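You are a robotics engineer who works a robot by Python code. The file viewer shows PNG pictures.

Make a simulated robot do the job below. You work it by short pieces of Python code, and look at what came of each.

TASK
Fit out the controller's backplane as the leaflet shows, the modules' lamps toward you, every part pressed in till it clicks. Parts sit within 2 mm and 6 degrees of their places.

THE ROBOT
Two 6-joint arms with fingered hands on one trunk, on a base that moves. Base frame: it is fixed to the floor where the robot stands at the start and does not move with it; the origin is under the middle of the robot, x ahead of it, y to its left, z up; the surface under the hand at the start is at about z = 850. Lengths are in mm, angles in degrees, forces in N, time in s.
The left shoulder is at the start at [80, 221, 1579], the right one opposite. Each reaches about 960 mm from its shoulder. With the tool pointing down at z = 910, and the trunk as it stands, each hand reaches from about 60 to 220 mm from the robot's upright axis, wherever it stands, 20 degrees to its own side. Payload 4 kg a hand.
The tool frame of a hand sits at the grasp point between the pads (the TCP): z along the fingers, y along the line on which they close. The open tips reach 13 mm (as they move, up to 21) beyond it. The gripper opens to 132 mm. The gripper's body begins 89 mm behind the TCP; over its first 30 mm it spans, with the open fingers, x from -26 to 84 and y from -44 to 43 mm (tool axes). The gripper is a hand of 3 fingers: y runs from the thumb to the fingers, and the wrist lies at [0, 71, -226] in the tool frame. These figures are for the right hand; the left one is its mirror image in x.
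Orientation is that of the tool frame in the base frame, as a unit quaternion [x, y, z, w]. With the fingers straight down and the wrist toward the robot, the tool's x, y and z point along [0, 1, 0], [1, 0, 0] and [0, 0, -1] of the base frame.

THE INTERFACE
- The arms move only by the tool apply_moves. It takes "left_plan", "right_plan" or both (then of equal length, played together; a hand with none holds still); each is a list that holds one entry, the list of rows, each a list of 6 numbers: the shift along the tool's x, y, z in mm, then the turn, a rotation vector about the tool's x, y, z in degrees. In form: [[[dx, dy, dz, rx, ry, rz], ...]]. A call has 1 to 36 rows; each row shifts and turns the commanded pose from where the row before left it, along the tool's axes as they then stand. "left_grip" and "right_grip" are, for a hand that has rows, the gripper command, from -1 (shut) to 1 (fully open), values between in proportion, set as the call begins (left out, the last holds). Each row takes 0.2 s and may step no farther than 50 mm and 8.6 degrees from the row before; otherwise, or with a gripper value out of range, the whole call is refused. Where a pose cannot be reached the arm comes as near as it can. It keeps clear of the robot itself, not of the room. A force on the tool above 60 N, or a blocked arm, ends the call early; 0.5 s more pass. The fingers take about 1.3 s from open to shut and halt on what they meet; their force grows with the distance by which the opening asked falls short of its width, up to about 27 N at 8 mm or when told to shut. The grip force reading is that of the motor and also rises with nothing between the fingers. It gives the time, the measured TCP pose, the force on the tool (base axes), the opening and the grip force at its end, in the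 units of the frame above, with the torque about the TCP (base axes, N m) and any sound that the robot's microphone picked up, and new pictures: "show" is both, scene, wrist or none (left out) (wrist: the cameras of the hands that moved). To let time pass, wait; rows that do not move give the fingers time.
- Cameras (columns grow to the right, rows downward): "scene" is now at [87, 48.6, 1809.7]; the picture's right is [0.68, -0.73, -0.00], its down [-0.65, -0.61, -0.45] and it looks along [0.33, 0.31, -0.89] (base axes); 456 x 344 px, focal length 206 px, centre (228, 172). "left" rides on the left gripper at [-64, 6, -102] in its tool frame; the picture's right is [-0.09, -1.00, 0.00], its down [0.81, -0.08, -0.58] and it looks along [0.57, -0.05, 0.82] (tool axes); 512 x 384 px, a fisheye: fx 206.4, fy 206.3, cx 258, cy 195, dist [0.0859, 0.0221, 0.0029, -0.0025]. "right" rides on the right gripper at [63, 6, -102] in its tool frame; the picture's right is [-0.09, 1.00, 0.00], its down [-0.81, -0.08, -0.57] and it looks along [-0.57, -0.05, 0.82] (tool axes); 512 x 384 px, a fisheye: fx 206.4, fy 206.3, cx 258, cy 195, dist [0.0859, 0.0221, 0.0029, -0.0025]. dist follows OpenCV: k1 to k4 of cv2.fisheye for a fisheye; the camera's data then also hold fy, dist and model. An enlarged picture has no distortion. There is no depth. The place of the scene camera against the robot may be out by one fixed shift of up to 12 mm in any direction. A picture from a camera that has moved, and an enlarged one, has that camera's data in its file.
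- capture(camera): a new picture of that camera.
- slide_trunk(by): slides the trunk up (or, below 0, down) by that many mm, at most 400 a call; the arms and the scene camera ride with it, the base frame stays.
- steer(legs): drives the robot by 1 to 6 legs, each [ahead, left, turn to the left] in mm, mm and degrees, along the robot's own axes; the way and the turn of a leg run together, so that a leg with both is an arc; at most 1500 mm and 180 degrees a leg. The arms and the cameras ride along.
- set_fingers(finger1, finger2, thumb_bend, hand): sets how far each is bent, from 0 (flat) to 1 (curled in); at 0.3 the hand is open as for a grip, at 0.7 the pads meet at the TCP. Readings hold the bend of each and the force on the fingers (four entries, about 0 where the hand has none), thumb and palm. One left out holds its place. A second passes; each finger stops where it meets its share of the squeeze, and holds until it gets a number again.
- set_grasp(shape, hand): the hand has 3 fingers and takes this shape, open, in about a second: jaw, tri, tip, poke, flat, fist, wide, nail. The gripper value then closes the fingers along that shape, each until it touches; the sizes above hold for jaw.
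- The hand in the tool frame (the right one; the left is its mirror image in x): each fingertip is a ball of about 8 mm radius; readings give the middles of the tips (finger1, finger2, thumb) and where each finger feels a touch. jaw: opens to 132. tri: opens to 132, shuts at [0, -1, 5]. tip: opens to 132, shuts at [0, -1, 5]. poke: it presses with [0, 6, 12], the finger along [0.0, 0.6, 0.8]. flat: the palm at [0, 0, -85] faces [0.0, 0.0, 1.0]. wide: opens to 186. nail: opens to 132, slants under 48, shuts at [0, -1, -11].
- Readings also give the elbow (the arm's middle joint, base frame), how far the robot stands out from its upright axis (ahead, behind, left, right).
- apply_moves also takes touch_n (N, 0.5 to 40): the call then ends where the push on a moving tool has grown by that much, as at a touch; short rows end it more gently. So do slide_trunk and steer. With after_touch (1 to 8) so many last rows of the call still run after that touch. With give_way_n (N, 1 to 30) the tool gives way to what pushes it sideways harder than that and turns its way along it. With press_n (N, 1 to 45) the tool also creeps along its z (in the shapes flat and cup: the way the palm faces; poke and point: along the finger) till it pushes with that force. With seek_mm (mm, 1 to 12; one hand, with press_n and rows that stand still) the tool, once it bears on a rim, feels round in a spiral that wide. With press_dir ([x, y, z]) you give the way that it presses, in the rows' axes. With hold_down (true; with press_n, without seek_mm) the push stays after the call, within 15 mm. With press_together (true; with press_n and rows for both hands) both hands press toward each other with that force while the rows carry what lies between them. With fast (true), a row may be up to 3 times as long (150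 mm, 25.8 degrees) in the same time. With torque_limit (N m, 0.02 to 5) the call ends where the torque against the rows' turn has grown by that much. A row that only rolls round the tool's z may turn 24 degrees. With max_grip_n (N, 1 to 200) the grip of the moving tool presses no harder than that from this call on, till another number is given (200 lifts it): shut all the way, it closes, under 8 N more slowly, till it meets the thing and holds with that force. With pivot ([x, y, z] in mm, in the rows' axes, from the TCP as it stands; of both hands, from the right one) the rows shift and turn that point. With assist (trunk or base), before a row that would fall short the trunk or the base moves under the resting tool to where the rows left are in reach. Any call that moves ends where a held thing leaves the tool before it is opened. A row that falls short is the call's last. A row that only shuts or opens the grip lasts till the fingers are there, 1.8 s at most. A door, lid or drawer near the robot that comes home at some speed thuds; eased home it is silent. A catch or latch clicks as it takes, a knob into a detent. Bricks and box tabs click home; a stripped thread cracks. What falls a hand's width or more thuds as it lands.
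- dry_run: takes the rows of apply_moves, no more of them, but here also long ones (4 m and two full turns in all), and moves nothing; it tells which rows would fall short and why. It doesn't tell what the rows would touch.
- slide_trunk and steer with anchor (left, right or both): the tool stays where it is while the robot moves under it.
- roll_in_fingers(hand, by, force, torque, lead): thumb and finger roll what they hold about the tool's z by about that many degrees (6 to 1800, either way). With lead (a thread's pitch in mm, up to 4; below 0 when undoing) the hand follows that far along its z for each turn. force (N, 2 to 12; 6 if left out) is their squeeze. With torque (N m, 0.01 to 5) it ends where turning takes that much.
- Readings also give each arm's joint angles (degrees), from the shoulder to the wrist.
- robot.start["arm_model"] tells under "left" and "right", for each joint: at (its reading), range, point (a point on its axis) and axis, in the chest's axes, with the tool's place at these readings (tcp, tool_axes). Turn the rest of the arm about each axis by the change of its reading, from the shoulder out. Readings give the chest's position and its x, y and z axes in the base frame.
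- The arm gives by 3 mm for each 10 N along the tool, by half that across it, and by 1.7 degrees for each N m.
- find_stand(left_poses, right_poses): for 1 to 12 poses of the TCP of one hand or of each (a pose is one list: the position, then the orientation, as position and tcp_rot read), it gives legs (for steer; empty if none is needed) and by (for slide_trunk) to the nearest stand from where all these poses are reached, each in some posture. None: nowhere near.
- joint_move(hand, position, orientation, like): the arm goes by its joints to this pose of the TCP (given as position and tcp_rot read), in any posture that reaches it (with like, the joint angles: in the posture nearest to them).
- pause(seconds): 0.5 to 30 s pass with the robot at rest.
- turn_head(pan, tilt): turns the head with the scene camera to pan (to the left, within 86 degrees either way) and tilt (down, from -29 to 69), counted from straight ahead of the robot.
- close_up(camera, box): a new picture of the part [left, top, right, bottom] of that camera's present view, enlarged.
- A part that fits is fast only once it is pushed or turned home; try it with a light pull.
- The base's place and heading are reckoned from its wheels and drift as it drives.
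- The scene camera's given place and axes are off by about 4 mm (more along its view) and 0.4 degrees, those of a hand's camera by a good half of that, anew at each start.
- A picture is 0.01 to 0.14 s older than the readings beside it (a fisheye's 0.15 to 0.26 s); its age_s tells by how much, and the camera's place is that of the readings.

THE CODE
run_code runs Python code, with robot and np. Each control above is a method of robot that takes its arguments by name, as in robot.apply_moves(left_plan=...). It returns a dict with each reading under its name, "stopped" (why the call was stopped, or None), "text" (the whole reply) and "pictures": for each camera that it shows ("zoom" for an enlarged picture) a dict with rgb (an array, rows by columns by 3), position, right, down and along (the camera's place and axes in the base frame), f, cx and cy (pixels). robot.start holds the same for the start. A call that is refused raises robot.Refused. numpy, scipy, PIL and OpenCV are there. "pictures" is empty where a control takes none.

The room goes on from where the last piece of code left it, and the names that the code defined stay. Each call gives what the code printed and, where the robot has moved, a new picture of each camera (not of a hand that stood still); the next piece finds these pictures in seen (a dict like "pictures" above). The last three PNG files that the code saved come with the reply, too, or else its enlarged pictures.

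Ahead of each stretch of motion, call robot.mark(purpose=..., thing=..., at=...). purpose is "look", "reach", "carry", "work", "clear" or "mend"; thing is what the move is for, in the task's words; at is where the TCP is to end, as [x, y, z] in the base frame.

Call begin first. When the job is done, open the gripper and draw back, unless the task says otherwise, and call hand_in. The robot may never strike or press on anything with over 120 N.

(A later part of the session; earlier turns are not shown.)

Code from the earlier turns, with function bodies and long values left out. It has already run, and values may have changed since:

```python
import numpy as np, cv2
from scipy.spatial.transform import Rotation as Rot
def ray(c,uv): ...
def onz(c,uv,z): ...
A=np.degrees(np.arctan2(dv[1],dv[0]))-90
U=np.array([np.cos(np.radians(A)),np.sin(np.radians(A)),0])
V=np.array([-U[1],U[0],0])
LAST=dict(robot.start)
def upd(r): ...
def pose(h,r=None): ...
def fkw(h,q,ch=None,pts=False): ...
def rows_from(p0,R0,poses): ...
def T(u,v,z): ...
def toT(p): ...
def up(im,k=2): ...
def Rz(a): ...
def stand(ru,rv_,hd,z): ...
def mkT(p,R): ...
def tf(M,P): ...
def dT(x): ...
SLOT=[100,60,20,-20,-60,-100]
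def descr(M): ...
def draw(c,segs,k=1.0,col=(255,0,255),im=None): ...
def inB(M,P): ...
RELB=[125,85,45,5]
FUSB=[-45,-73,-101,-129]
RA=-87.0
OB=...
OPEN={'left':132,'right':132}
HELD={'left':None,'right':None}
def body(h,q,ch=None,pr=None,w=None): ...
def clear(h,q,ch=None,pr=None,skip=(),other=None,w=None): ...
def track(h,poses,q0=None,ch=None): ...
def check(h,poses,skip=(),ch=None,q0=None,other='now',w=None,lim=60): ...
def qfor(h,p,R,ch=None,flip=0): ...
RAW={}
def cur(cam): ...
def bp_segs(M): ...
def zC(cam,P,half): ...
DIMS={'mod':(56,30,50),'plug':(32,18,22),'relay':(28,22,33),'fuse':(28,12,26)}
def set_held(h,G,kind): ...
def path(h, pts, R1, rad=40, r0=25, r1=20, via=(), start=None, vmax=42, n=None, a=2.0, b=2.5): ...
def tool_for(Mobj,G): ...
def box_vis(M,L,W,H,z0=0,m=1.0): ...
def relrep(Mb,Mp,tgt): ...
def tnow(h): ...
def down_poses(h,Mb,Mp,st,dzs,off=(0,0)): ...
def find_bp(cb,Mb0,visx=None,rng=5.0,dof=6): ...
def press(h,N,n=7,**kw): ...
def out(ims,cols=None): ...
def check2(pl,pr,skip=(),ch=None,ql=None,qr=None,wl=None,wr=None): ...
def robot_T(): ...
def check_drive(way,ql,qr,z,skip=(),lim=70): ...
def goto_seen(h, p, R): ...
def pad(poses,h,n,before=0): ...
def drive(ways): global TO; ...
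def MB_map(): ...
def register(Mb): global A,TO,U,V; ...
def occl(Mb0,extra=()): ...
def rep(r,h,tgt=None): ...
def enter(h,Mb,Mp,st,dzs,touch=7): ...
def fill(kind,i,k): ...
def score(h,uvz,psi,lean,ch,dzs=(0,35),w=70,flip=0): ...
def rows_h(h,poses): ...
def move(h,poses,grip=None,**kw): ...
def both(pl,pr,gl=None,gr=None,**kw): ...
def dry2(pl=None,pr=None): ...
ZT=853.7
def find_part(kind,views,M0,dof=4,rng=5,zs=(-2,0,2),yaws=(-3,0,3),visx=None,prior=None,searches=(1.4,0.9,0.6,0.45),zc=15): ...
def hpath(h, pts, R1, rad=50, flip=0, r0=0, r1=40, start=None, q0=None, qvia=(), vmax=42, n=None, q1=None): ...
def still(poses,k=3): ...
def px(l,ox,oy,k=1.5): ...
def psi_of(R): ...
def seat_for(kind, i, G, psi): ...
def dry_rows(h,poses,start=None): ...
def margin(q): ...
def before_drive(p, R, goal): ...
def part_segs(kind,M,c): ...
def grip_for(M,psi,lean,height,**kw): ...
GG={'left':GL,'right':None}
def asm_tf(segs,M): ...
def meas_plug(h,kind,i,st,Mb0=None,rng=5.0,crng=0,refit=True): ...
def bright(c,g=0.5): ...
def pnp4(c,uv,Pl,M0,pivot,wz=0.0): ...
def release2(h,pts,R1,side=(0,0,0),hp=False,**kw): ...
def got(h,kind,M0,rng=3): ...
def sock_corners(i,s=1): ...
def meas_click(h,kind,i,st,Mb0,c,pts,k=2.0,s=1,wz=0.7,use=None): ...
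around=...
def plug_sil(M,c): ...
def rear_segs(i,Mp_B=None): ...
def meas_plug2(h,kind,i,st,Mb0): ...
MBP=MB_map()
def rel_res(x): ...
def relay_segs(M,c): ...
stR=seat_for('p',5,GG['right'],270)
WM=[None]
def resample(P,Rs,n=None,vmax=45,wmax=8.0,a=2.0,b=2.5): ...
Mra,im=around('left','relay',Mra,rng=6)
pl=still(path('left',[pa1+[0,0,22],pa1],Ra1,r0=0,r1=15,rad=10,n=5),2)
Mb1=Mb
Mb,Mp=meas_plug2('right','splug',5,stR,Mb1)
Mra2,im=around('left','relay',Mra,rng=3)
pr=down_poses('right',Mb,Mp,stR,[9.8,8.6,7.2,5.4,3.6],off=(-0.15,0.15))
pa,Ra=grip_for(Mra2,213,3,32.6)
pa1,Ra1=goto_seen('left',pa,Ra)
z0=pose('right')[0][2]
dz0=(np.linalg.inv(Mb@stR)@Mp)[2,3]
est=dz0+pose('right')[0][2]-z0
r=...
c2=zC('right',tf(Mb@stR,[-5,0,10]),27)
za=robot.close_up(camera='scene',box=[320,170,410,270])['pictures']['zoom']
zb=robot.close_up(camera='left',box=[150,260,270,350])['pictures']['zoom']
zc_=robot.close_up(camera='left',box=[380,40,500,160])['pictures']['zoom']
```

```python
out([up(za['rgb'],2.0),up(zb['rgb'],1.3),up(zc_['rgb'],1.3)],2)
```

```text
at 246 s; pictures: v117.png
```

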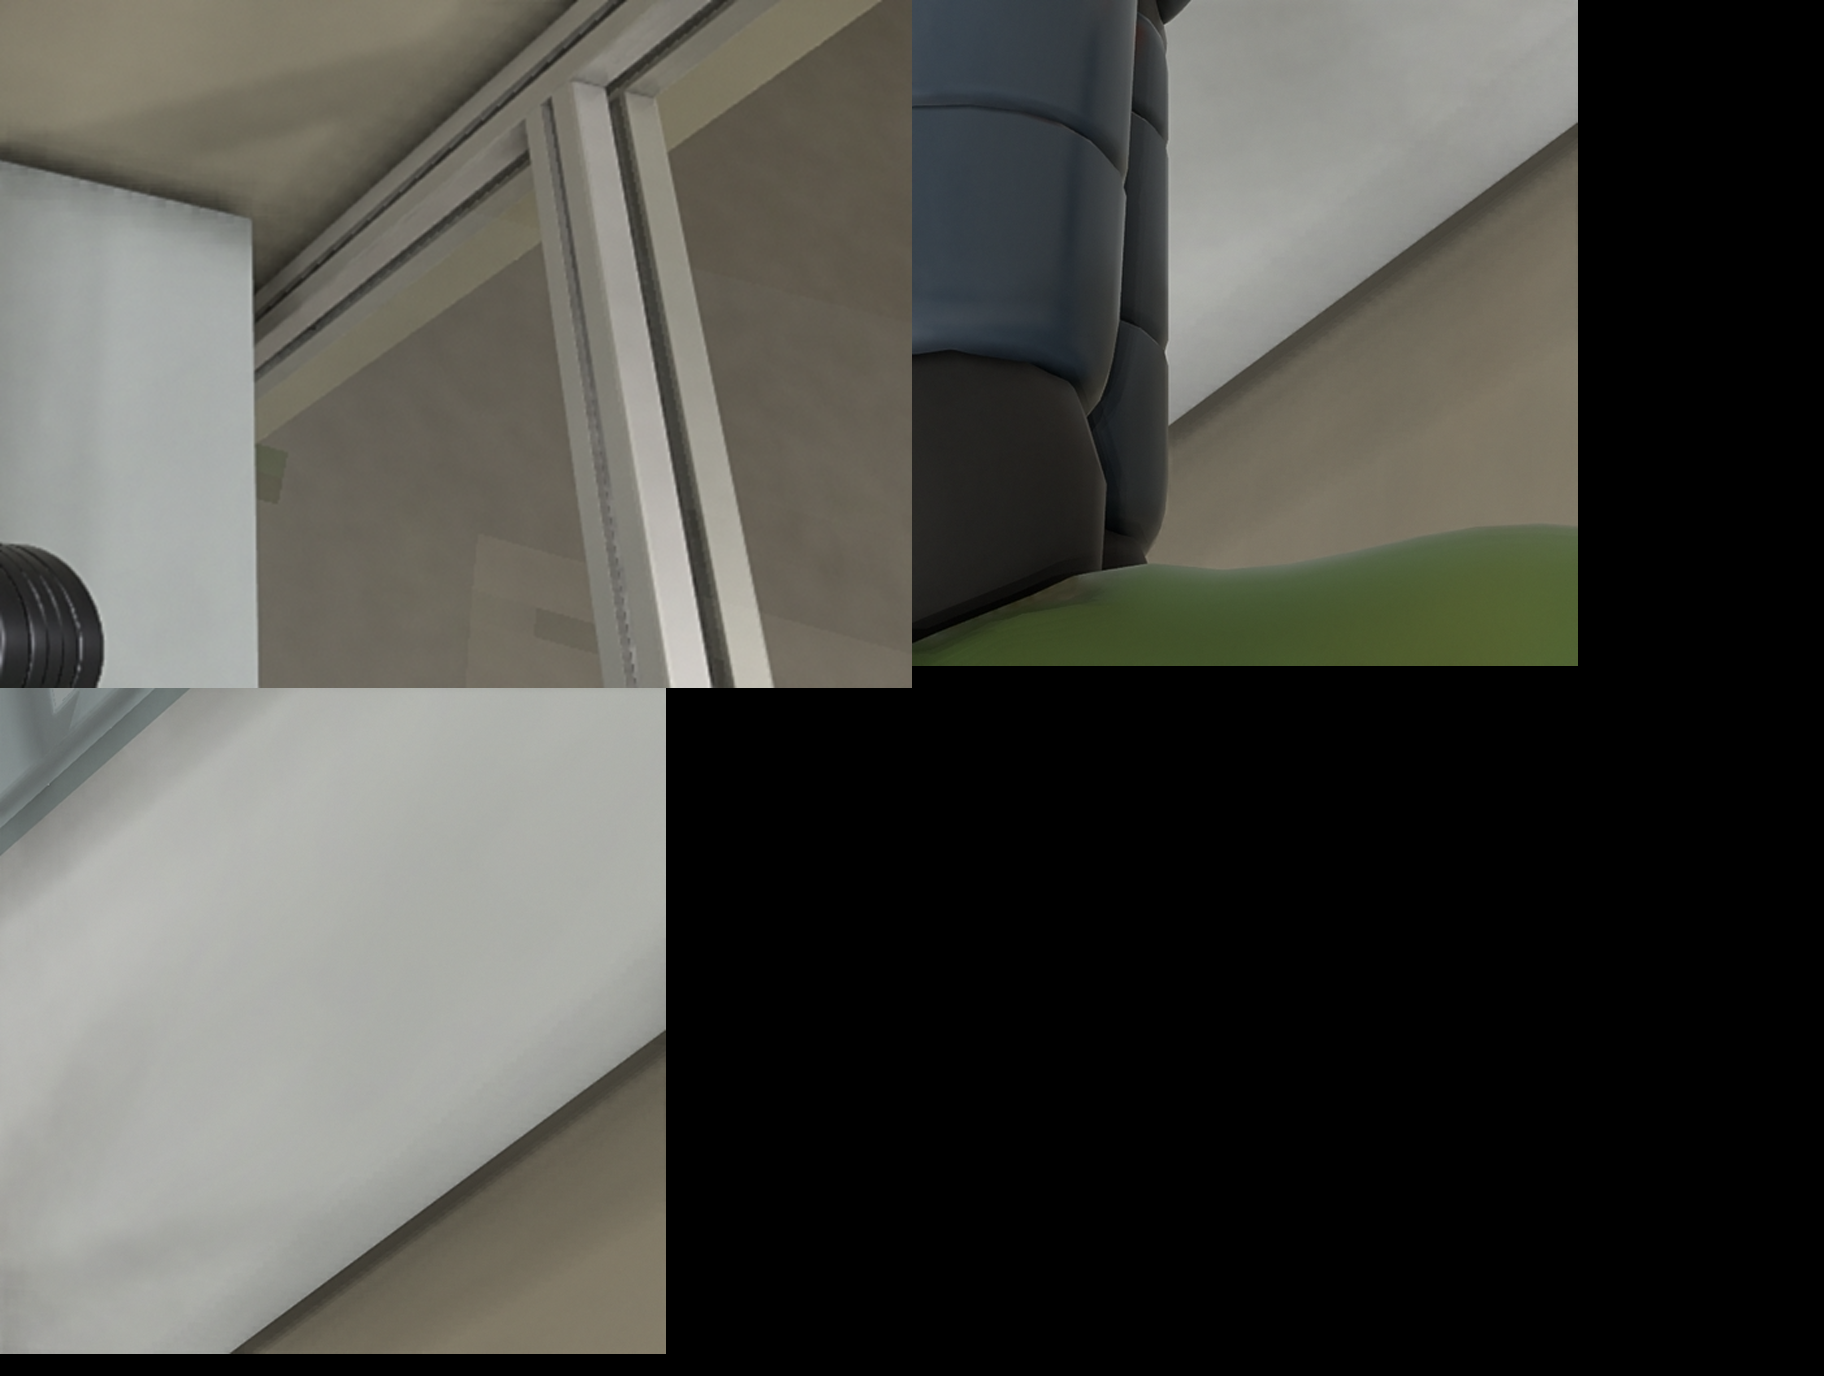

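```python
print('table back edge',toT(onz(zc_,px([(230,665),(666,342)],0,0,1.3),ZT-1.5)).round(1).tolist(),toT(onz(za,px([(0,160),(251,218)],0,0,2),ZT)).round(1).tolist())
def az_line(c,uv):
    d=ray(c,np.array(uv,float)); o=toT(c['position']); dd=np.c_[d@U,d@V]; return o[:2].round(1),np.degrees(np.arctan2(dd[:,1],dd[:,0])).round(2)
print(az_line(za,px([(258,442),(540,243),(672,150),(878,2)],0,0,2)))
z1=zC('left',T(940,-760,900),200); z2=zC('right',T(940,-760,700),250)
out([up(z1['rgb'],1.7),up(z2['rgb'],1.7)])
```

```text
table back edge [[933.0, 23.1, 852.2], [934.3, 151.4, 852.2]] [[921.0, -456.9, 853.7], [919.0, -641.2, 853.7]]
(array([ 330.3, -228.1]), array([-44.8, -44.9, -44.9, -44.8]))
Traceback (most recent call last):
  File "code32", line 3, in zC
    def zC(cam,P,half): return corr(zH(cam,P,half))
                                    ~~^^^^^^^^^^^^
  File "code37", line 7, in zH
    c=zat(cam,P,half,RAW[cam]); c['raw']=mkT(RAW[cam]['position'],camR(RAW[cam]).T); c['cam']=cam
  File "code12", line 12, in zat
    return zoom(cam,[x0,y0,x0+2*wx,y0+2*wy])
  File "code2", line 5, in zoom
    return robot.close_up(camera=cam,box=list(map(float,box)))['pictures']['zoom']
           ~~~~~~~~~~~~~~^^^^^^^^^^^^^^^^^^^^^^^^^^^^^^^^^^^^^
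Refused: -20417.929565533515 is not a number from 0 to 512
at 246 s; pictures: 743_zoom.png
```

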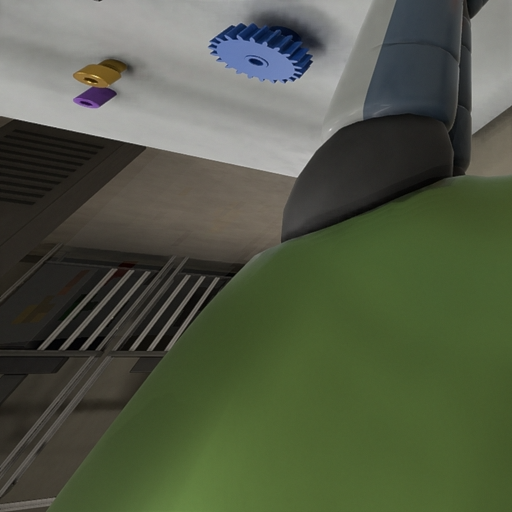

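```python
WAZ=[(za,az_line(za,px([(258,442),(878,2)],0,0,2)),px([(251,218)],0,0,2))]
rs=lambda i:(414,-230.5+RELB[i],900); fs_=lambda i:(414,-230.5+FUSB[i],890)
for st_ in [(0,-250,0),(30,-250,0),(30,-230,10),(0,-200,10),(0,-220,20),(40,-260,15),(-20,-230,5)]:
  for z_ in (1572,1520):
    ch=stand(*st_,z_); f_=lambda h,p,psi,dz=(0,60),ln=0:round(score(h,p,psi,ln,ch,dz)[0])
    print(st_,z_,'B',f_('left',(357,78,886),175),'C',f_('left',(362,488,886),187),'B1',f_('left',(391,199,876),237),'L rel',[f_('left',rs(i),90) for i in (0,3)],'L fus',[f_('left',fs_(i),90) for i in (0,3)],'R rel',[f_('right',rs(i),270) for i in (0,3)],'R fus',[f_('right',fs_(i),270) for i in (0,3)])
```

```text
(0, -250, 0) 1572 B -3 C 0 B1 10 L rel [17, 34] L fus [39, 32] R rel [29, 38] R fus [35, 23]
(0, -250, 0) 1520 B -3 C 10 B1 10 L rel [15, 27] L fus [32, 39] R rel [40, 31] R fus [28, 20]
(30, -250, 0) 1572 B -7 C 2 B1 6 L rel [17, 35] L fus [41, 37] R rel [34, 39] R fus [36, 24]
(30, -250, 0) 1520 B -7 C 13 B1 6 L rel [15, 28] L fus [33, 40] R rel [39, 32] R fus [29, 21]
(30, -230, 10) 1572 B 5 C 6 B1 9 L rel [24, 36] L fus [37, 26] R rel [43, 33] R fus [24, 7]
(30, -230, 10) 1520 B 5 C 17 B1 9 L rel [18, 29] L fus [35, 38] R rel [38, 31] R fus [24, 7]
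(0, -200, 10) 1572 B 14 C 9 B1 11 L rel [27, 36] L fus [28, 16] R rel [44, 26] R fus [17, 6]
(0, -200, 10) 1520 B 12 C 20 B1 11 L rel [21, 31] L fus [37, 27] R rel [36, 26] R fus [17, 6]
(0, -220, 20) 1572 B 15 C 0 B1 18 L rel [26, 29] L fus [21, 10] R rel [36, 18] R fus [8, 1]
(0, -220, 20) 1520 B 13 C 11 B1 18 L rel [19, 30] L fus [33, 22] R rel [36, 18] R fus [8, 1]
(40, -260, 15) 1572 B 5 C -99 B1 12 L rel [22, 33] L fus [38, 28] R rel [38, 34] R fus [25, 7]
(40, -260, 15) 1520 B 5 C 9 B1 12 L rel [15, 27] L fus [32, 39] R rel [34, 30] R fus [25, 7]
(-20, -230, 5) 1572 B 1 C 1 B1 13 L rel [24, 35] L fus [32, 21] R rel [33, 35] R fus [27, 13]
(-20, -230, 5) 1520 B 1 C 12 B1 13 L rel [17, 28] L fus [34, 33] R rel [38, 29] R fus [26, 13]
at 246 s; pictures: none, as the robot has not moved
```

```python
S3=(0,-200,10); OB.pop('relA')
stL=seat_for('r',3,GG['left'],90); pL,RL=tool_for(MBP@stL@dT([0,0,108,0,0,0]),GG['left']); print(toT(pL).round(),psi_of(RL))
p1,R1=before_drive(pL,RL,S3); print(toT(p1).round(),psi_of(R1),qfor('left',p1,R1).round()); p0=pose('left')[0]
qp=np.array([22,-3,0,120,32,-90,118.]); pk,Rk=fkw('right',qp); print(toT(pk).round(),psi_of(Rk)); p0r=pose('right')[0]
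for via in ([T(810,-150,1060),T(730,-250,1090)],[T(800,-170,1050),T(720,-260,1070)]):
    WM[0]=9.5; pl=hpath('left',[p0+[0,0,90]]+via+[p1],R1,rad=70,r0=40,r1=5,vmax=46); WM[0]=None; n=len(pl)
    pr=pad(release2('right',[p0r+[0,0,70],pk],Rk,side=(0,-1.2),rad=50,r0=45,r1=5,vmax=26),'right',n)
    Ql,Qr=check2(pl,pr,wr=22)
dry2(pl,pr); OPEN['right']=22
check_drive([robot_T(),S3],Ql[-1],Qr[-1],1572)
```

```text
[ 414. -225. 1012.] 91.16924658171175
[ 632. -300. 1012.] 87.59348095774232 [-38.   4.   0.  98.  31. -81. 119.]
[ 729. -525. 1095.] 230.8535969912409
left rows 30 bad [] end q [-38.0, 4.0, 0.0, 98.0, 31.0, -81.0, 119.0] minmargin 26.8 {'leaf': (9, 6), 'wall': (56, 0), 'pins': (36, 29), 'table': (17, 0)}
right rows 30 bad [] end q [22.0, -3.0, 0.0, 120.0, 32.0, -90.0, 118.0] minmargin 3.4 {'plate': (44, 0), 'm3': (38, 0), 'mf3': (38, 0), 'm4': (7, 0), 'mf4': (6, 0), 'm5': (6, 0), 'mf5': (2, 0), 'p4': (-2, 0), 'p3': (31, 0), 'p5': (0, 1)}
left rows 30 bad [] end q [-38.0, 4.0, 0.0, 98.0, 31.0, -81.0, 119.0] minmargin 26.6 {'leaf': (7, 6), 'wall': (56, 0), 'pins': (36, 29), 'table': (17, 0)}
right rows 30 bad [] end q [22.0, -3.0, 0.0, 120.0, 32.0, -90.0, 118.0] minmargin 3.4 {'plate': (44, 0), 'm3': (38, 0), 'mf3': (38, 0), 'm4': (7, 0), 'mf4': (6, 0), 'm5': (6, 0), 'mf5': (2, 0), 'p4': (-2, 0), 'p3': (31, 0), 'p5': (0, 1)}
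['every row is in reach']
{('l', 'pins'): (36, [175.0, -240.0, 7.0]), ('l', 'p4'): (33, [129.0, -229.0, 8.0]), ('l', 'p3'): (31, [120.0, -227.0, 8.0]), ('l', 'mf3'): (46, [74.0, -217.0, 9.0]), ('l', 'mf4'): (47, [129.0, -229.0, 8.0]), ('l', 'p5'): (56, [138.0, -231.0, 8.0]), ('l', 'm3'): (53, [129.0, -229.0, 8.0]), ('l', 'm4'): (53, [129.0, -229.0, 8.0]), ('l', 'm5'): (67, [138.0, -231.0, 8.0]), ('l', 'mf5'): (65, [138.0, -231.0, 8.0]), ('l', 'p2'): (36, [64.0, -215.0, 9.0]), ('l', 'm2'): (54, [46.0, -210.0, 9.0]), ('l', 'mf2'): (49, [64.0, -215.0, 9.0]), ('l', 'p1'): (63, [46.0, -210.0, 9.0]), ('l', 'm1'): (69, [28.0, -206.0, 10.0])}
at 246 s; pictures: scene
```

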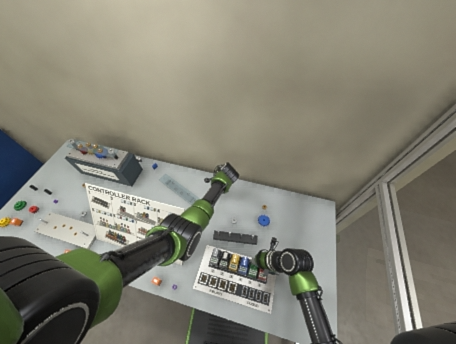

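```python
best=None
for lift,via in ((40,[T(830,-170,985),T(745,-285,1060)]),(35,[T(835,-180,965),T(750,-300,1050)]),(45,[T(840,-160,990),T(760,-280,1070)])):
    WM[0]=None; pl=hpath('left',[p0+[0,0,lift]]+via+[p1],R1,rad=45,r0=45,r1=5,vmax=46); n=len(pl)
    pr=pad(release2('right',[p0r+[0,0,70],pk],Rk,side=(0,-1.2),rad=50,r0=45,r1=5,vmax=26),'right',n)
    Ql,_=track('left',pl); Qr,_=track('right',pr)
    cs=[clear('left',q,None,p,(),body('right',q2,None,p2)) for q,p,q2,p2 in zip(Ql,pl,Qr,pr)]
    m={k:(round(min(c[k] for c in cs)),int(np.argmin([c[k] for c in cs]))) for k in ('leaf','other','pins','wall')}; print(n,m,round(min(margin(q) for q in Ql)))
    sc=min(m['leaf'][0],m['other'][0]-20)
    if n<=36 and (best is None or sc>best[0]): best=(sc,pl,pr)
sc,pl,pr=best; t=robot.dry_run(left_plan=[rows_h('left',pl)],right_plan=[rows_h('right',pr)])['text']; print(sc,t[:100])
if sc>=24 and 'every row' in t:
    robot.mark(purpose='carry',thing='first relay (right hand lets go of the red plug)',at=p1.tolist())
    r=both(pl,pr,gr=22)
    if not r['stopped']:
        robot.mark(purpose='carry',thing='first relay',at=pL.tolist()); r=drive([S3])
```

```text
34 {'leaf': (24, 8), 'other': (126, 26), 'pins': (36, 33), 'wall': (56, 0)} 32
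34 {'leaf': (30, 6), 'other': (117, 25), 'pins': (36, 33), 'wall': (56, 0)} 33
34 {'leaf': (25, 8), 'other': (125, 25), 'pins': (36, 33), 'wall': (56, 0)} 32
30 every row is in reach
left fingertips at the last pose, as now bent (base frame): [[662.0, 169.0, 10
left t=254.4 stop=None uvz=[631.1, -300.3, 1009.6] F=[0.1, 0.1, -0.7] w=20.2 q=[-39, 4, 0, 99, 30, -81, 120] chest=1572.4 err=[-1.3, 0.0, -2.8]
right t=254.4 stop=None uvz=[727.7, -525.6, 1097.1] F=[0.4, 0.0, -0.2] w=22.1 q=[23, -4, 0, 121, 33, -91, 118] chest=1572.4 err=[-1.6, -0.9, 1.6]
legs [[-211.0, 81.0, 4.0]] stop None t 256.6 at [  11.9 -204.6   10. ]
now [  11.9 -203.3   10. ]
at 257 s; pictures: scene, right, left
```

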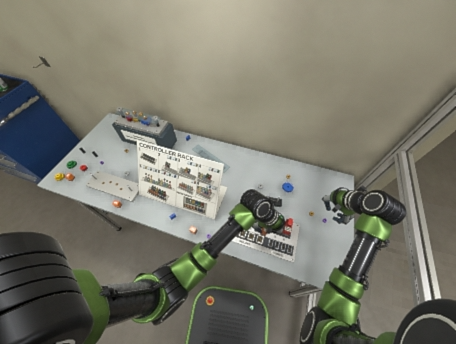

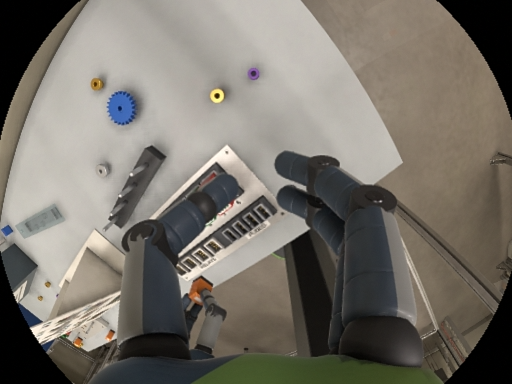

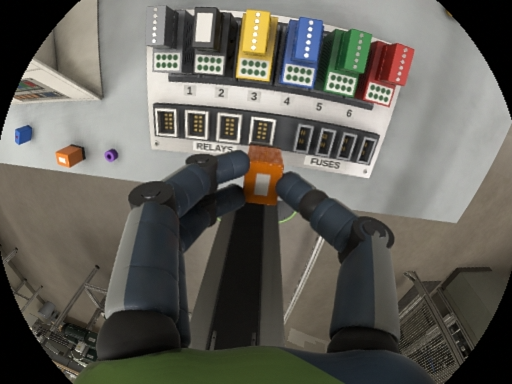

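```python
def meas_sock(h,kind,st,Mb0=None,rng=6.0,half=62,dof=4,cen=None):
    Mb0=MBP if Mb0 is None else Mb0; cur(h); M0=tnow(h)@GG[h]; L,W,H=DIMS[kind]
    cp=zC(h,tf(M0,[0,0,H*0.5]),26 if H<30 else 31); Mp=find_part(kind,cp,M0,dof=6,rng=0,searches=(1.0,0.6,0.45),zc=H*0.8)
    Gn=np.linalg.inv(tnow(h))@Mp; print('slip',(tf(Gn,[0,0,H*.8])-tf(GG[h],[0,0,H*.8])).round(2),round(float(np.degrees(Rot.from_matrix(Gn[:3,:3]@GG[h][:3,:3].T).magnitude())),2)); GG[h]=Gn; set_held(h,Gn,kind)
    cb=zC(h,tf(Mb0,st[:3,3]+[6,0,8] if cen is None else cen),half)
    Mb=find_bp([cb],Mb0,occl(Mb0,[box_vis(Mp,L,W,H,m=1.2)]),rng=rng,dof=dof); print('bp',descr(Mb)); relrep(Mb,Mp,st)
    out([draw(cb,bp_segs(Mb),1.8),draw(cp,part_segs(kind,Mp,cp),1.8)]); return Mb,Mp
Mb,Mp=meas_sock('left','relay',stL,rng=9,half=110,cen=[RA,0,8])
cur('scene'); za2=robot.close_up(camera='scene',box=[330,110,440,210])['pictures']['zoom']; out([up(za2['rgb'],2.5)])
```

```text
fit [(298, 0)] med 0.034 inl 0.97
slip [-0.2 -0.4 -0.4] 1.28
fit [(695, 32)] med 0.042 inl 0.98
bp ([503.11, -227.83, 866.03], [-0.83, 0.0, 0.0])
part vs seat: da,db,dz [-2.09, 3.42, 107.58] roll,pitch,yaw [-1.45, -0.59, -0.14]
at 257 s; pictures: v118.png, v119.png
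```

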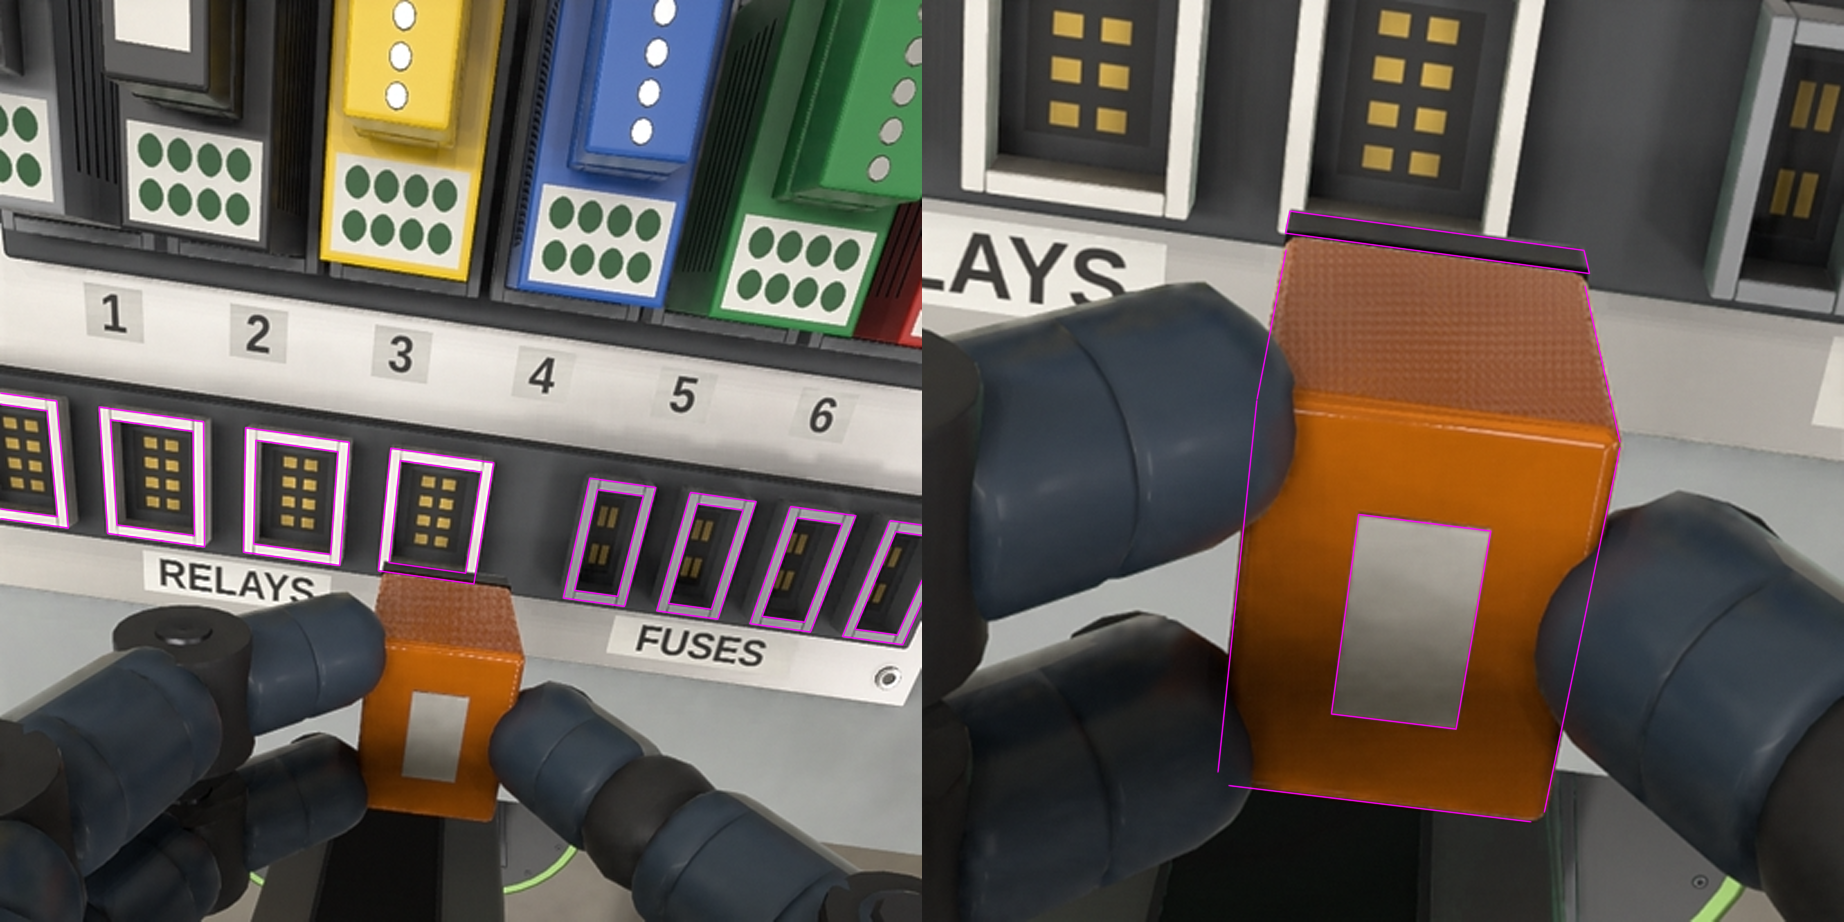

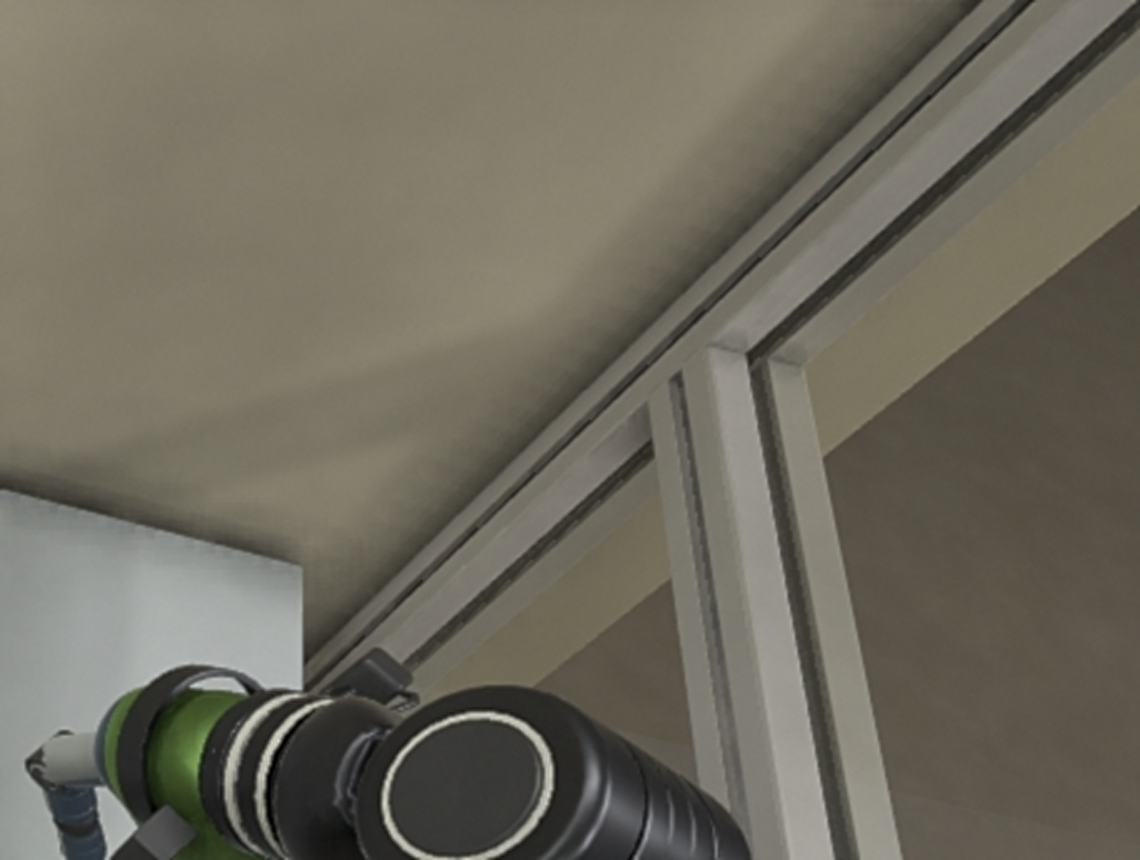

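```python
o1,a1=az_line(za,px([(258,442),(878,2)],0,0,2)); o2,a2=az_line(za2,px([(540,684),(1138,207)],0,0,2.5))
def isect(o1,a1,o2,a2):
    d1=np.array([np.cos(np.radians(a1)),np.sin(np.radians(a1))]); d2=np.array([np.cos(np.radians(a2)),np.sin(np.radians(a2))]); t=np.linalg.solve(np.c_[d1,-d2],o2-o1); return (o1+d1*t[0]).round()
print(o1,a1,o2,a2,'wall end',isect(o1,a1.mean(),o2,a2.mean()))
c1=az_line(za,px([(251,218)],0,0,2)); c2_=az_line(za2,px([(302,568)],0,0,2.5)); print('table corner by azimuth',isect(c1[0],c1[1][0],c2_[0],c2_[1][0]),toT(onz(za2,px([(302,568)],0,0,2.5),ZT)).round())
f1=az_line(za,px([(255,290),(572,2)],0,0,2)); f2=az_line(za2,px([(306,658),(975,2)],0,0,2.5)); print('post edge',f1[1],f2[1],isect(f1[0],f1[1].mean(),f2[0],f2[1].mean()))
register(Mb); MBP=MB_map()
pl=still(down_poses('left',Mb,Mp,stL,[100,82,60,39,24,15,11.5]))
robot.mark(purpose='carry',thing='first relay',at=pl[-1][0].tolist())
r=move('left',pl)
Mb,Mp=meas_sock('left','relay',stL,Mb,rng=3.5)
```

```text
[ 330.3 -226.8] [-44.8 -44.8] [ 113.6 -171.9] [-38.6 -38.5] wall end [ 932. -825.]
table corner by azimuth [ 930. -647.] [[ 922. -643.  854.]]
post edge [-38.  -38.1] [-32.6 -32.7] [ 920. -688.]
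registered: map was off by [2.1 2.7] -0.33 robot [   9.7 -208.8   10.4]
left t=258.7 stop=None uvz=[415.1, -224.2, 914.1] F=[-0.5, 0.1, -0.3] w=19.7 q=[-38, 3, 0, 84, 34, -67, 109] chest=1571.6 err=[1.3, 0.5, 0.3]
  >> left_mean force: [0.09, -0.23, -0.36]
fit [(297, 0)] med 0.027 inl 0.84
slip [-0.1 -0.1 -0. ] 0.43
fit [(395, 6)] med 0.031 inl 1.0
bp ([505.18, -232.29, 866.06], [-0.62, 0.0, 0.0])
part vs seat: da,db,dz [2.74, -2.05, 11.32] roll,pitch,yaw [0.12, 0.17, 0.09]
at 259 s; pictures: scene, left, v120.png
```

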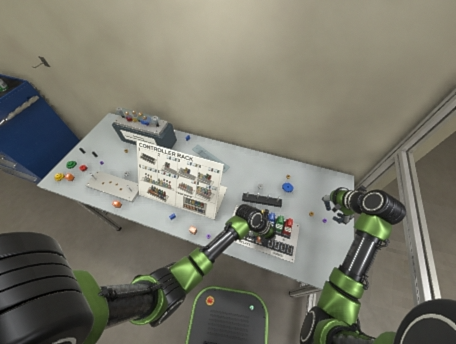

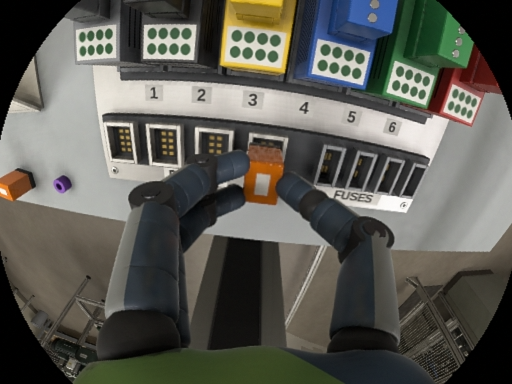

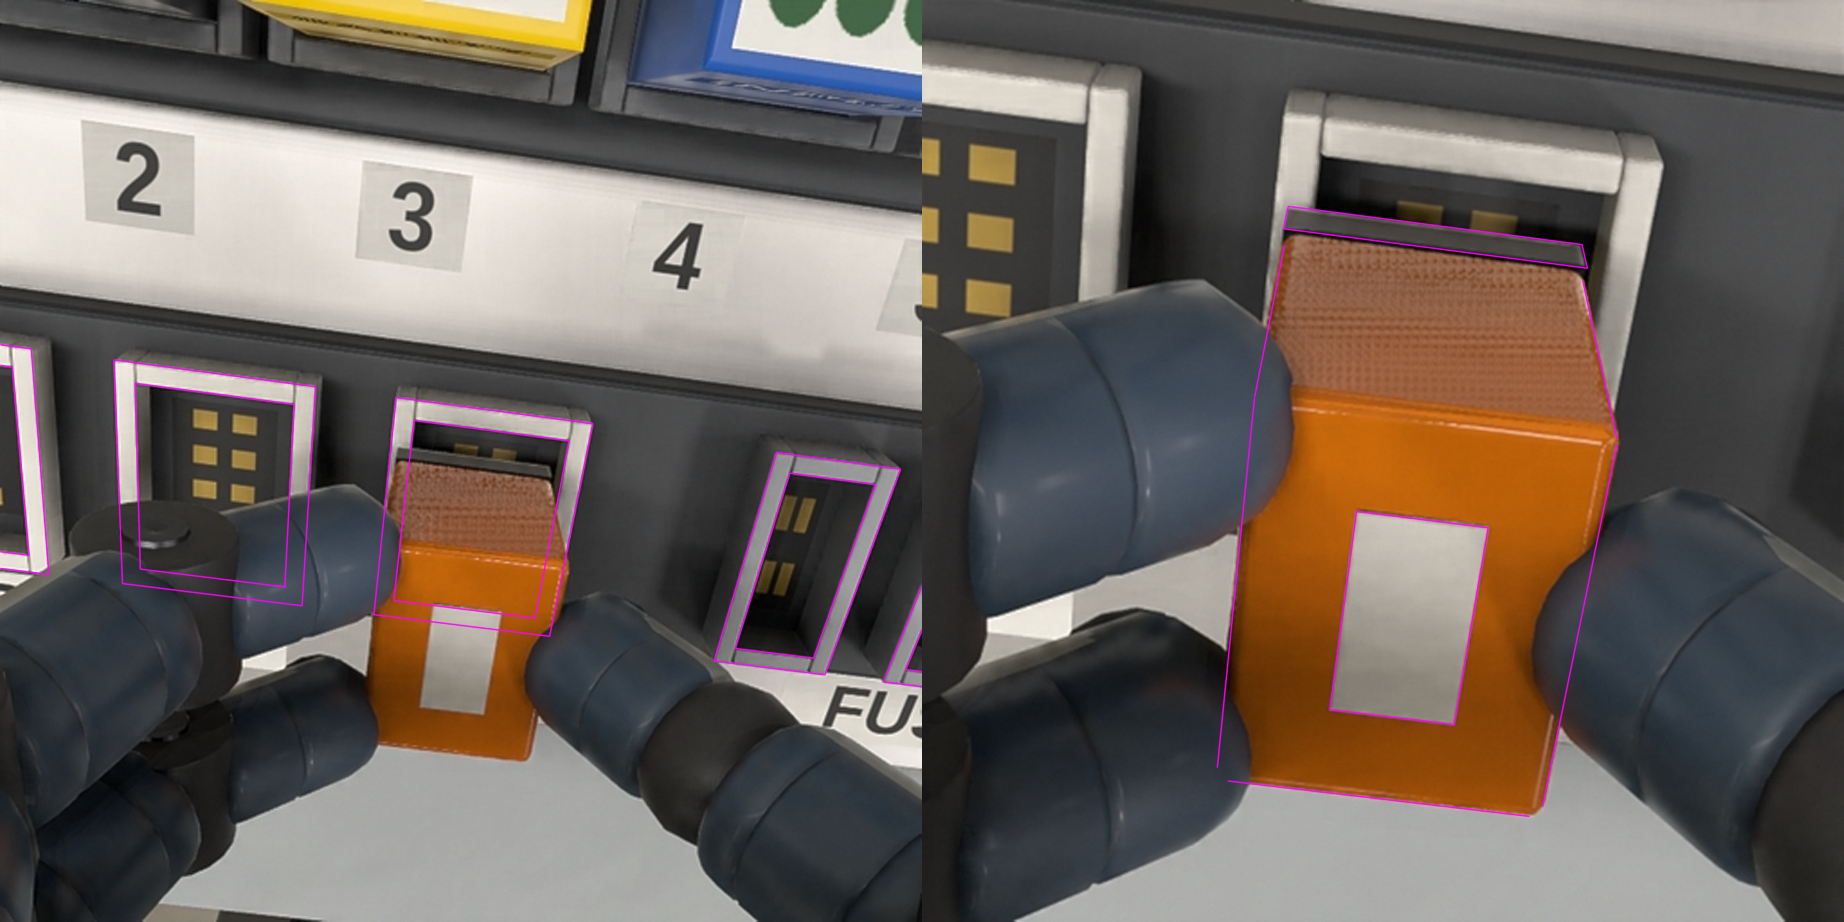

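```python
robot.mark(purpose='work',thing='first relay',at=(pose('left')[0]-[0,0,11]).tolist())
r,est=enter('left',Mb,Mp,stL,[10.8,9.6,8.2,6.2,4.2],touch=7); print(r['left_wrist_torque'])
if est<6.5: r=press('left',21,n=8)
Mb2,Mp2=meas_sock('left','relay',stL,Mb,rng=3.5); print(LAST['left_finger forces'],inB(GG['left'],np.array(LAST['left_fingertips'],float)).round(1).tolist())
```

```text
left t=260.3 stop=None uvz=[417.2, -227.1, 909.7] F=[-1.2, 1.1, 6.4] w=20.1 q=[-38, 4, 0, 82, 34, -66, 109] chest=1572.3 err=[-0.7, -0.7, 2.7]
est dz 6.9
[0.02, 0.03, -0.02]
fit [(223, 0)] med 0.03 inl 0.98
slip [-0.1  0.1 -0.5] 2.2
fit [(338, 4)] med 0.034 inl 1.0
bp ([504.64, -232.24, 865.36], [-0.6, 0.0, 0.0])
part vs seat: da,db,dz [-0.46, -0.07, 7.85] roll,pitch,yaw [-2.05, 0.35, -0.03]
[12.1, 10.8, 0.0, 0.0, 21.1, 0.0] [[-11.6, -15.6, 31.8], [12.4, -14.2, 31.3], [-0.9, 17.8, 33.1]]
at 260 s; pictures: scene, left, v121.png
```

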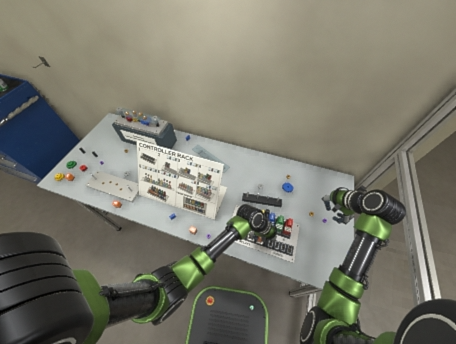

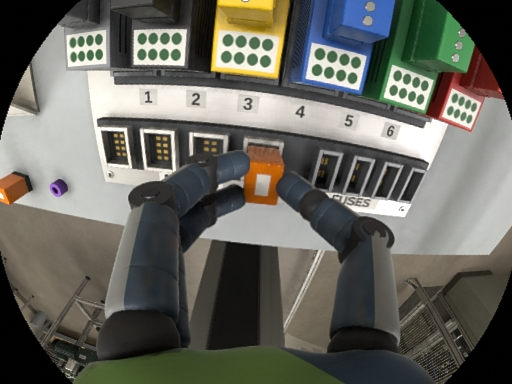

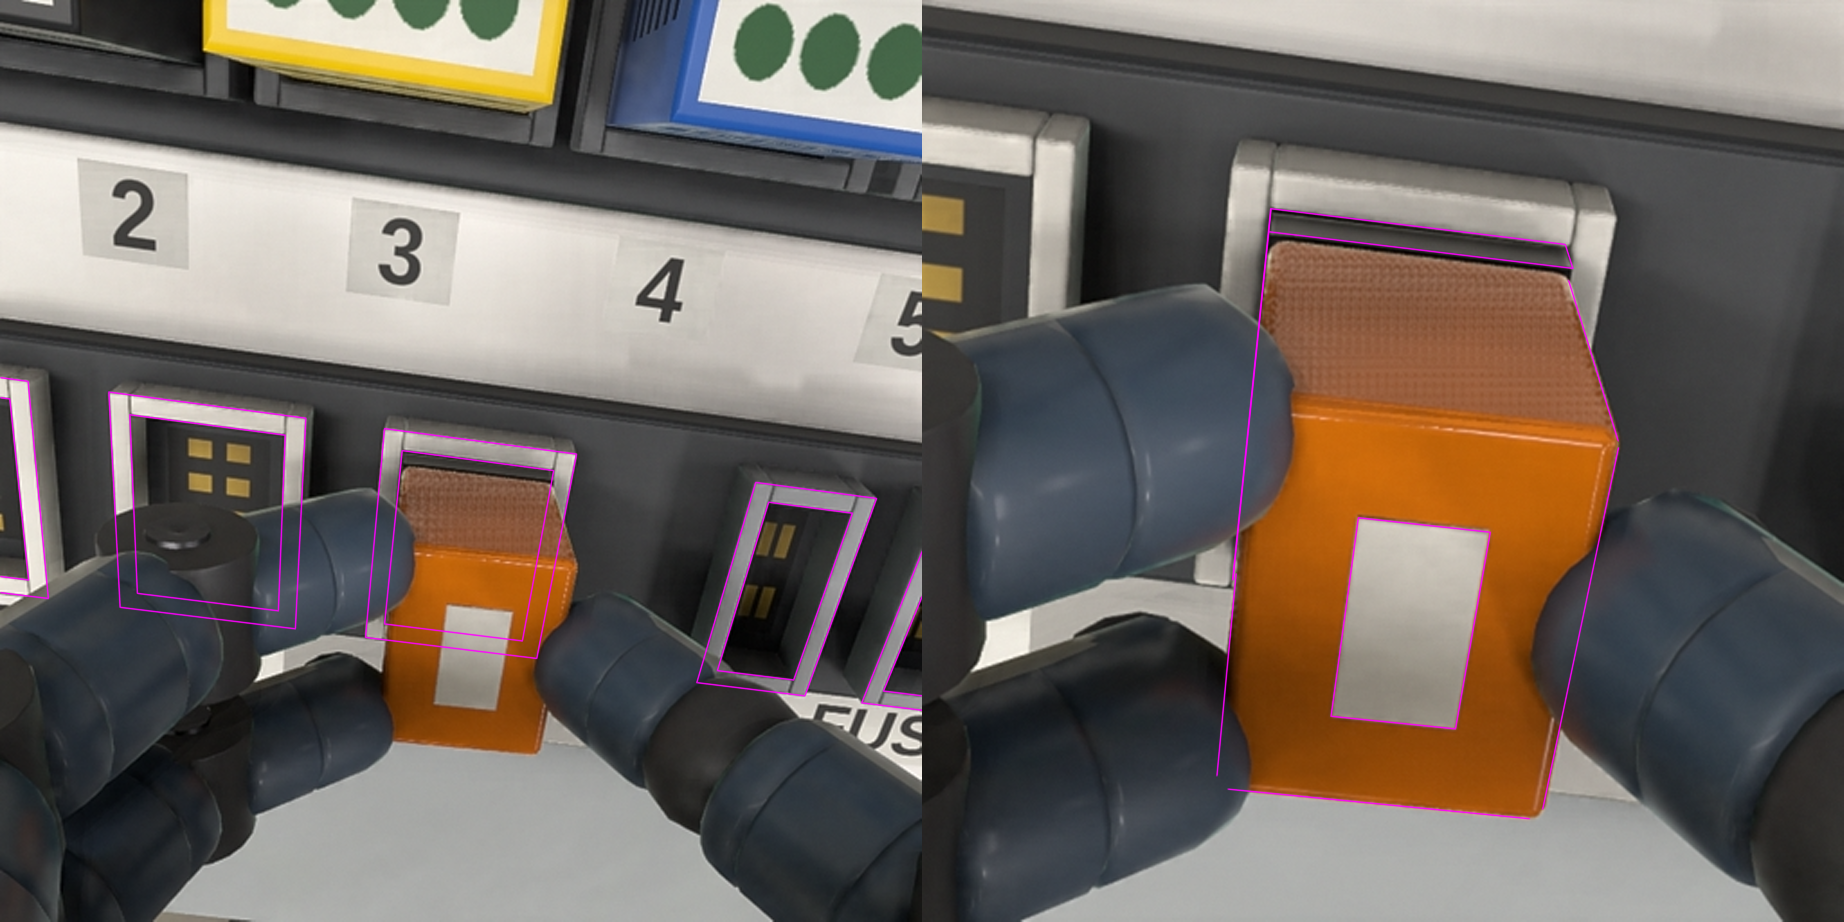

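```python
def press_top(h,Mb,Mp,st,zc,N=21,n=9,gain=1.0):
    S=Mb@st; e=inB(S,tf(Mp,[0,0,zc])); d=S[:3,:3]@np.array([-e[0],-e[1],0])*gain; print('shift',(d@U).round(2),(d@V).round(2))
    p0,R0=pose(h); rows=rows_from(p0,R0,[(p0+d,R0)])+[[0.]*6]*(n-1); dd=R0.T@np.array([0,0,-1.])
    r=upd(robot.apply_moves(**{h+'_plan':[rows]},press_n=N,press_dir=[float(x) for x in dd])); rep(r,h); return r
r=press_top('left',Mb2,Mp2,stL,32,N=21,n=9)
def seated(h,kind,st,Mb0,dz=0):
    cur(h); L,W,H=DIMS[kind]; cb=zC(h,tf(Mb0,st[:3,3]+[6,0,8]),62); M0=Mb0@st@dT([0,0,dz,0,0,0])
    Mb=find_bp([cb],Mb0,occl(Mb0,[box_vis(M0,L,W,H,m=2)]),rng=3.5,dof=4); cp=zC(h,tf(M0,[0,0,H*0.5]),26 if H<30 else 31)
    rim=7.6 if kind=='relay' else 9.5; vx=lambda c,P:inB(Mb,P)[:,2]>rim+2.5
    Mp=find_part(kind,cp,Mb@st@dT([0,0,dz,0,0,0]),dof=4,rng=2.1,zs=(-1.5,0,1.5,3,4.5,6),yaws=(0,),visx=vx,zc=H*0.8); relrep(Mb,Mp,st)
    print(LAST[h+'_finger forces'],inB(np.linalg.inv(tnow(h))@Mp,np.array(LAST[h+'_fingertips'],float)).round(1).tolist())
    out([draw(cp,part_segs(kind,Mp,cp),1.7)]); return Mb,Mp
Mb2,Mp2=seated('left','relay',stL,Mb2)
```

```text
shift -0.25 1.08
left t=262.3 stop=None uvz=[418.4, -226.9, 903.1] F=[-3.8, -0.2, 19.0] w=21.7 q=[-38, 4, 0, 80, 35, -64, 108] chest=1573.2
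  >> left_mean force: [-2.58, 0.01, 15.75]
  >> heard: snap
fit [(321, 4)] med 0.033 inl 0.99
fit [(216, 0)] med 0.034 inl 0.95
part vs seat: da,db,dz [0.06, 0.58, 1.97] roll,pitch,yaw [0.0, 0.0, 0.74]
[14.0, 12.2, 0.0, 0.1, 23.8, 0.0] [[-12.2, -16.1, 31.7], [12.4, -16.0, 30.3], [-0.6, 17.1, 32.4]]
at 262 s; pictures: scene, left, v122.png
```

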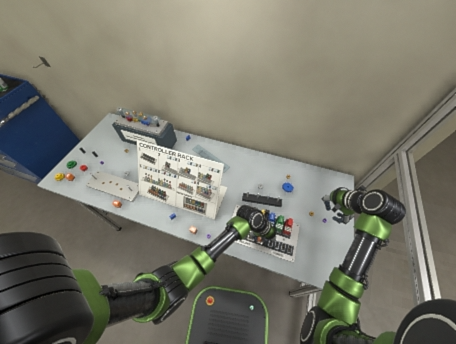

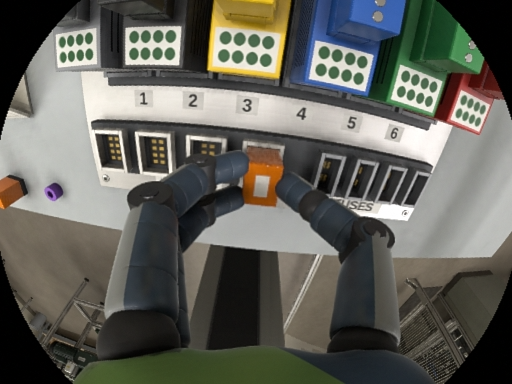

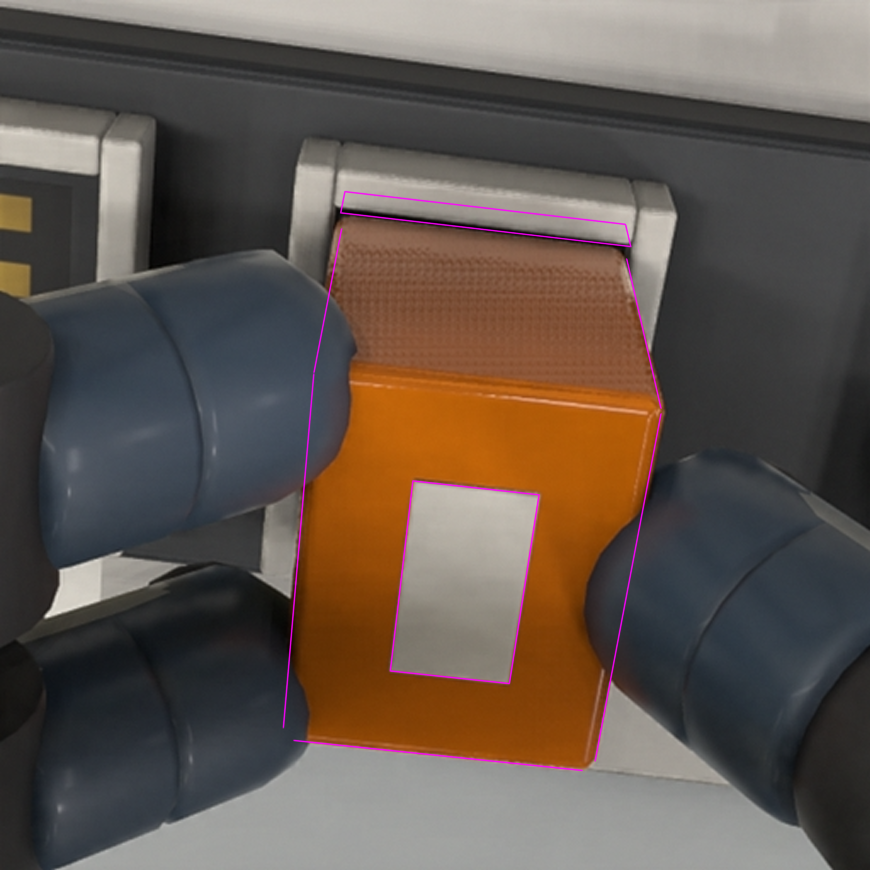

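```python
def seat(kind,i,dz=0):
    return mkT({'m':lambda:[0,SLOT[i],2.85+dz],'r':lambda:[RA,RELB[i],1.5+dz],'f':lambda:[RA,FUSB[i],1.0+dz],'p':lambda:[9,SLOT[i],51.9+dz]}[kind](),np.eye(3))
register(Mb2); MBP=MB_map(); fill('r',3,'relay'); HELD['left']=None
cur('scene'); s1=zC('scene',T(357,78,872),40); s2=zC('scene',T(362,488,872),40); s0=zC('scene',tf(MBP,[RA,-87,9]),70); s3=zC('scene',T(391,199,866),40)
out([up(s1['rgb'],1.5),up(s2['rgb'],1.5),up(s3['rgb'],1.5),draw(s0,bp_segs(MBP),1.5)],2)
Mrb=mkT(T(357,78,ZT-1),Rz(A+85)); pa,Ra=grip_for(Mrb,175,0,32.8); p0=pose('left')[0]
pl=still(release2('left',[p0+[0,0,70],pa+[0,0,90],pa+[0,0,42]],Ra,hp=True,rad=50,r0=30,r1=30))
check('left',pl,w=38,lim=35); print(dry_rows('left',pl))
```

```text
registered: map was off by [ 4.5 -1.3] -0.09 robot [   5.3 -208.2   10.4]
left rows 19 bad [] end q [3.0, -19.0, 0.0, 107.0, 15.0, -51.0, 156.0] minmargin 12.8 {'plate': (7, 0), 'r3': (5, 0)}
([], '')
at 262 s; pictures: scene, v123.png
```

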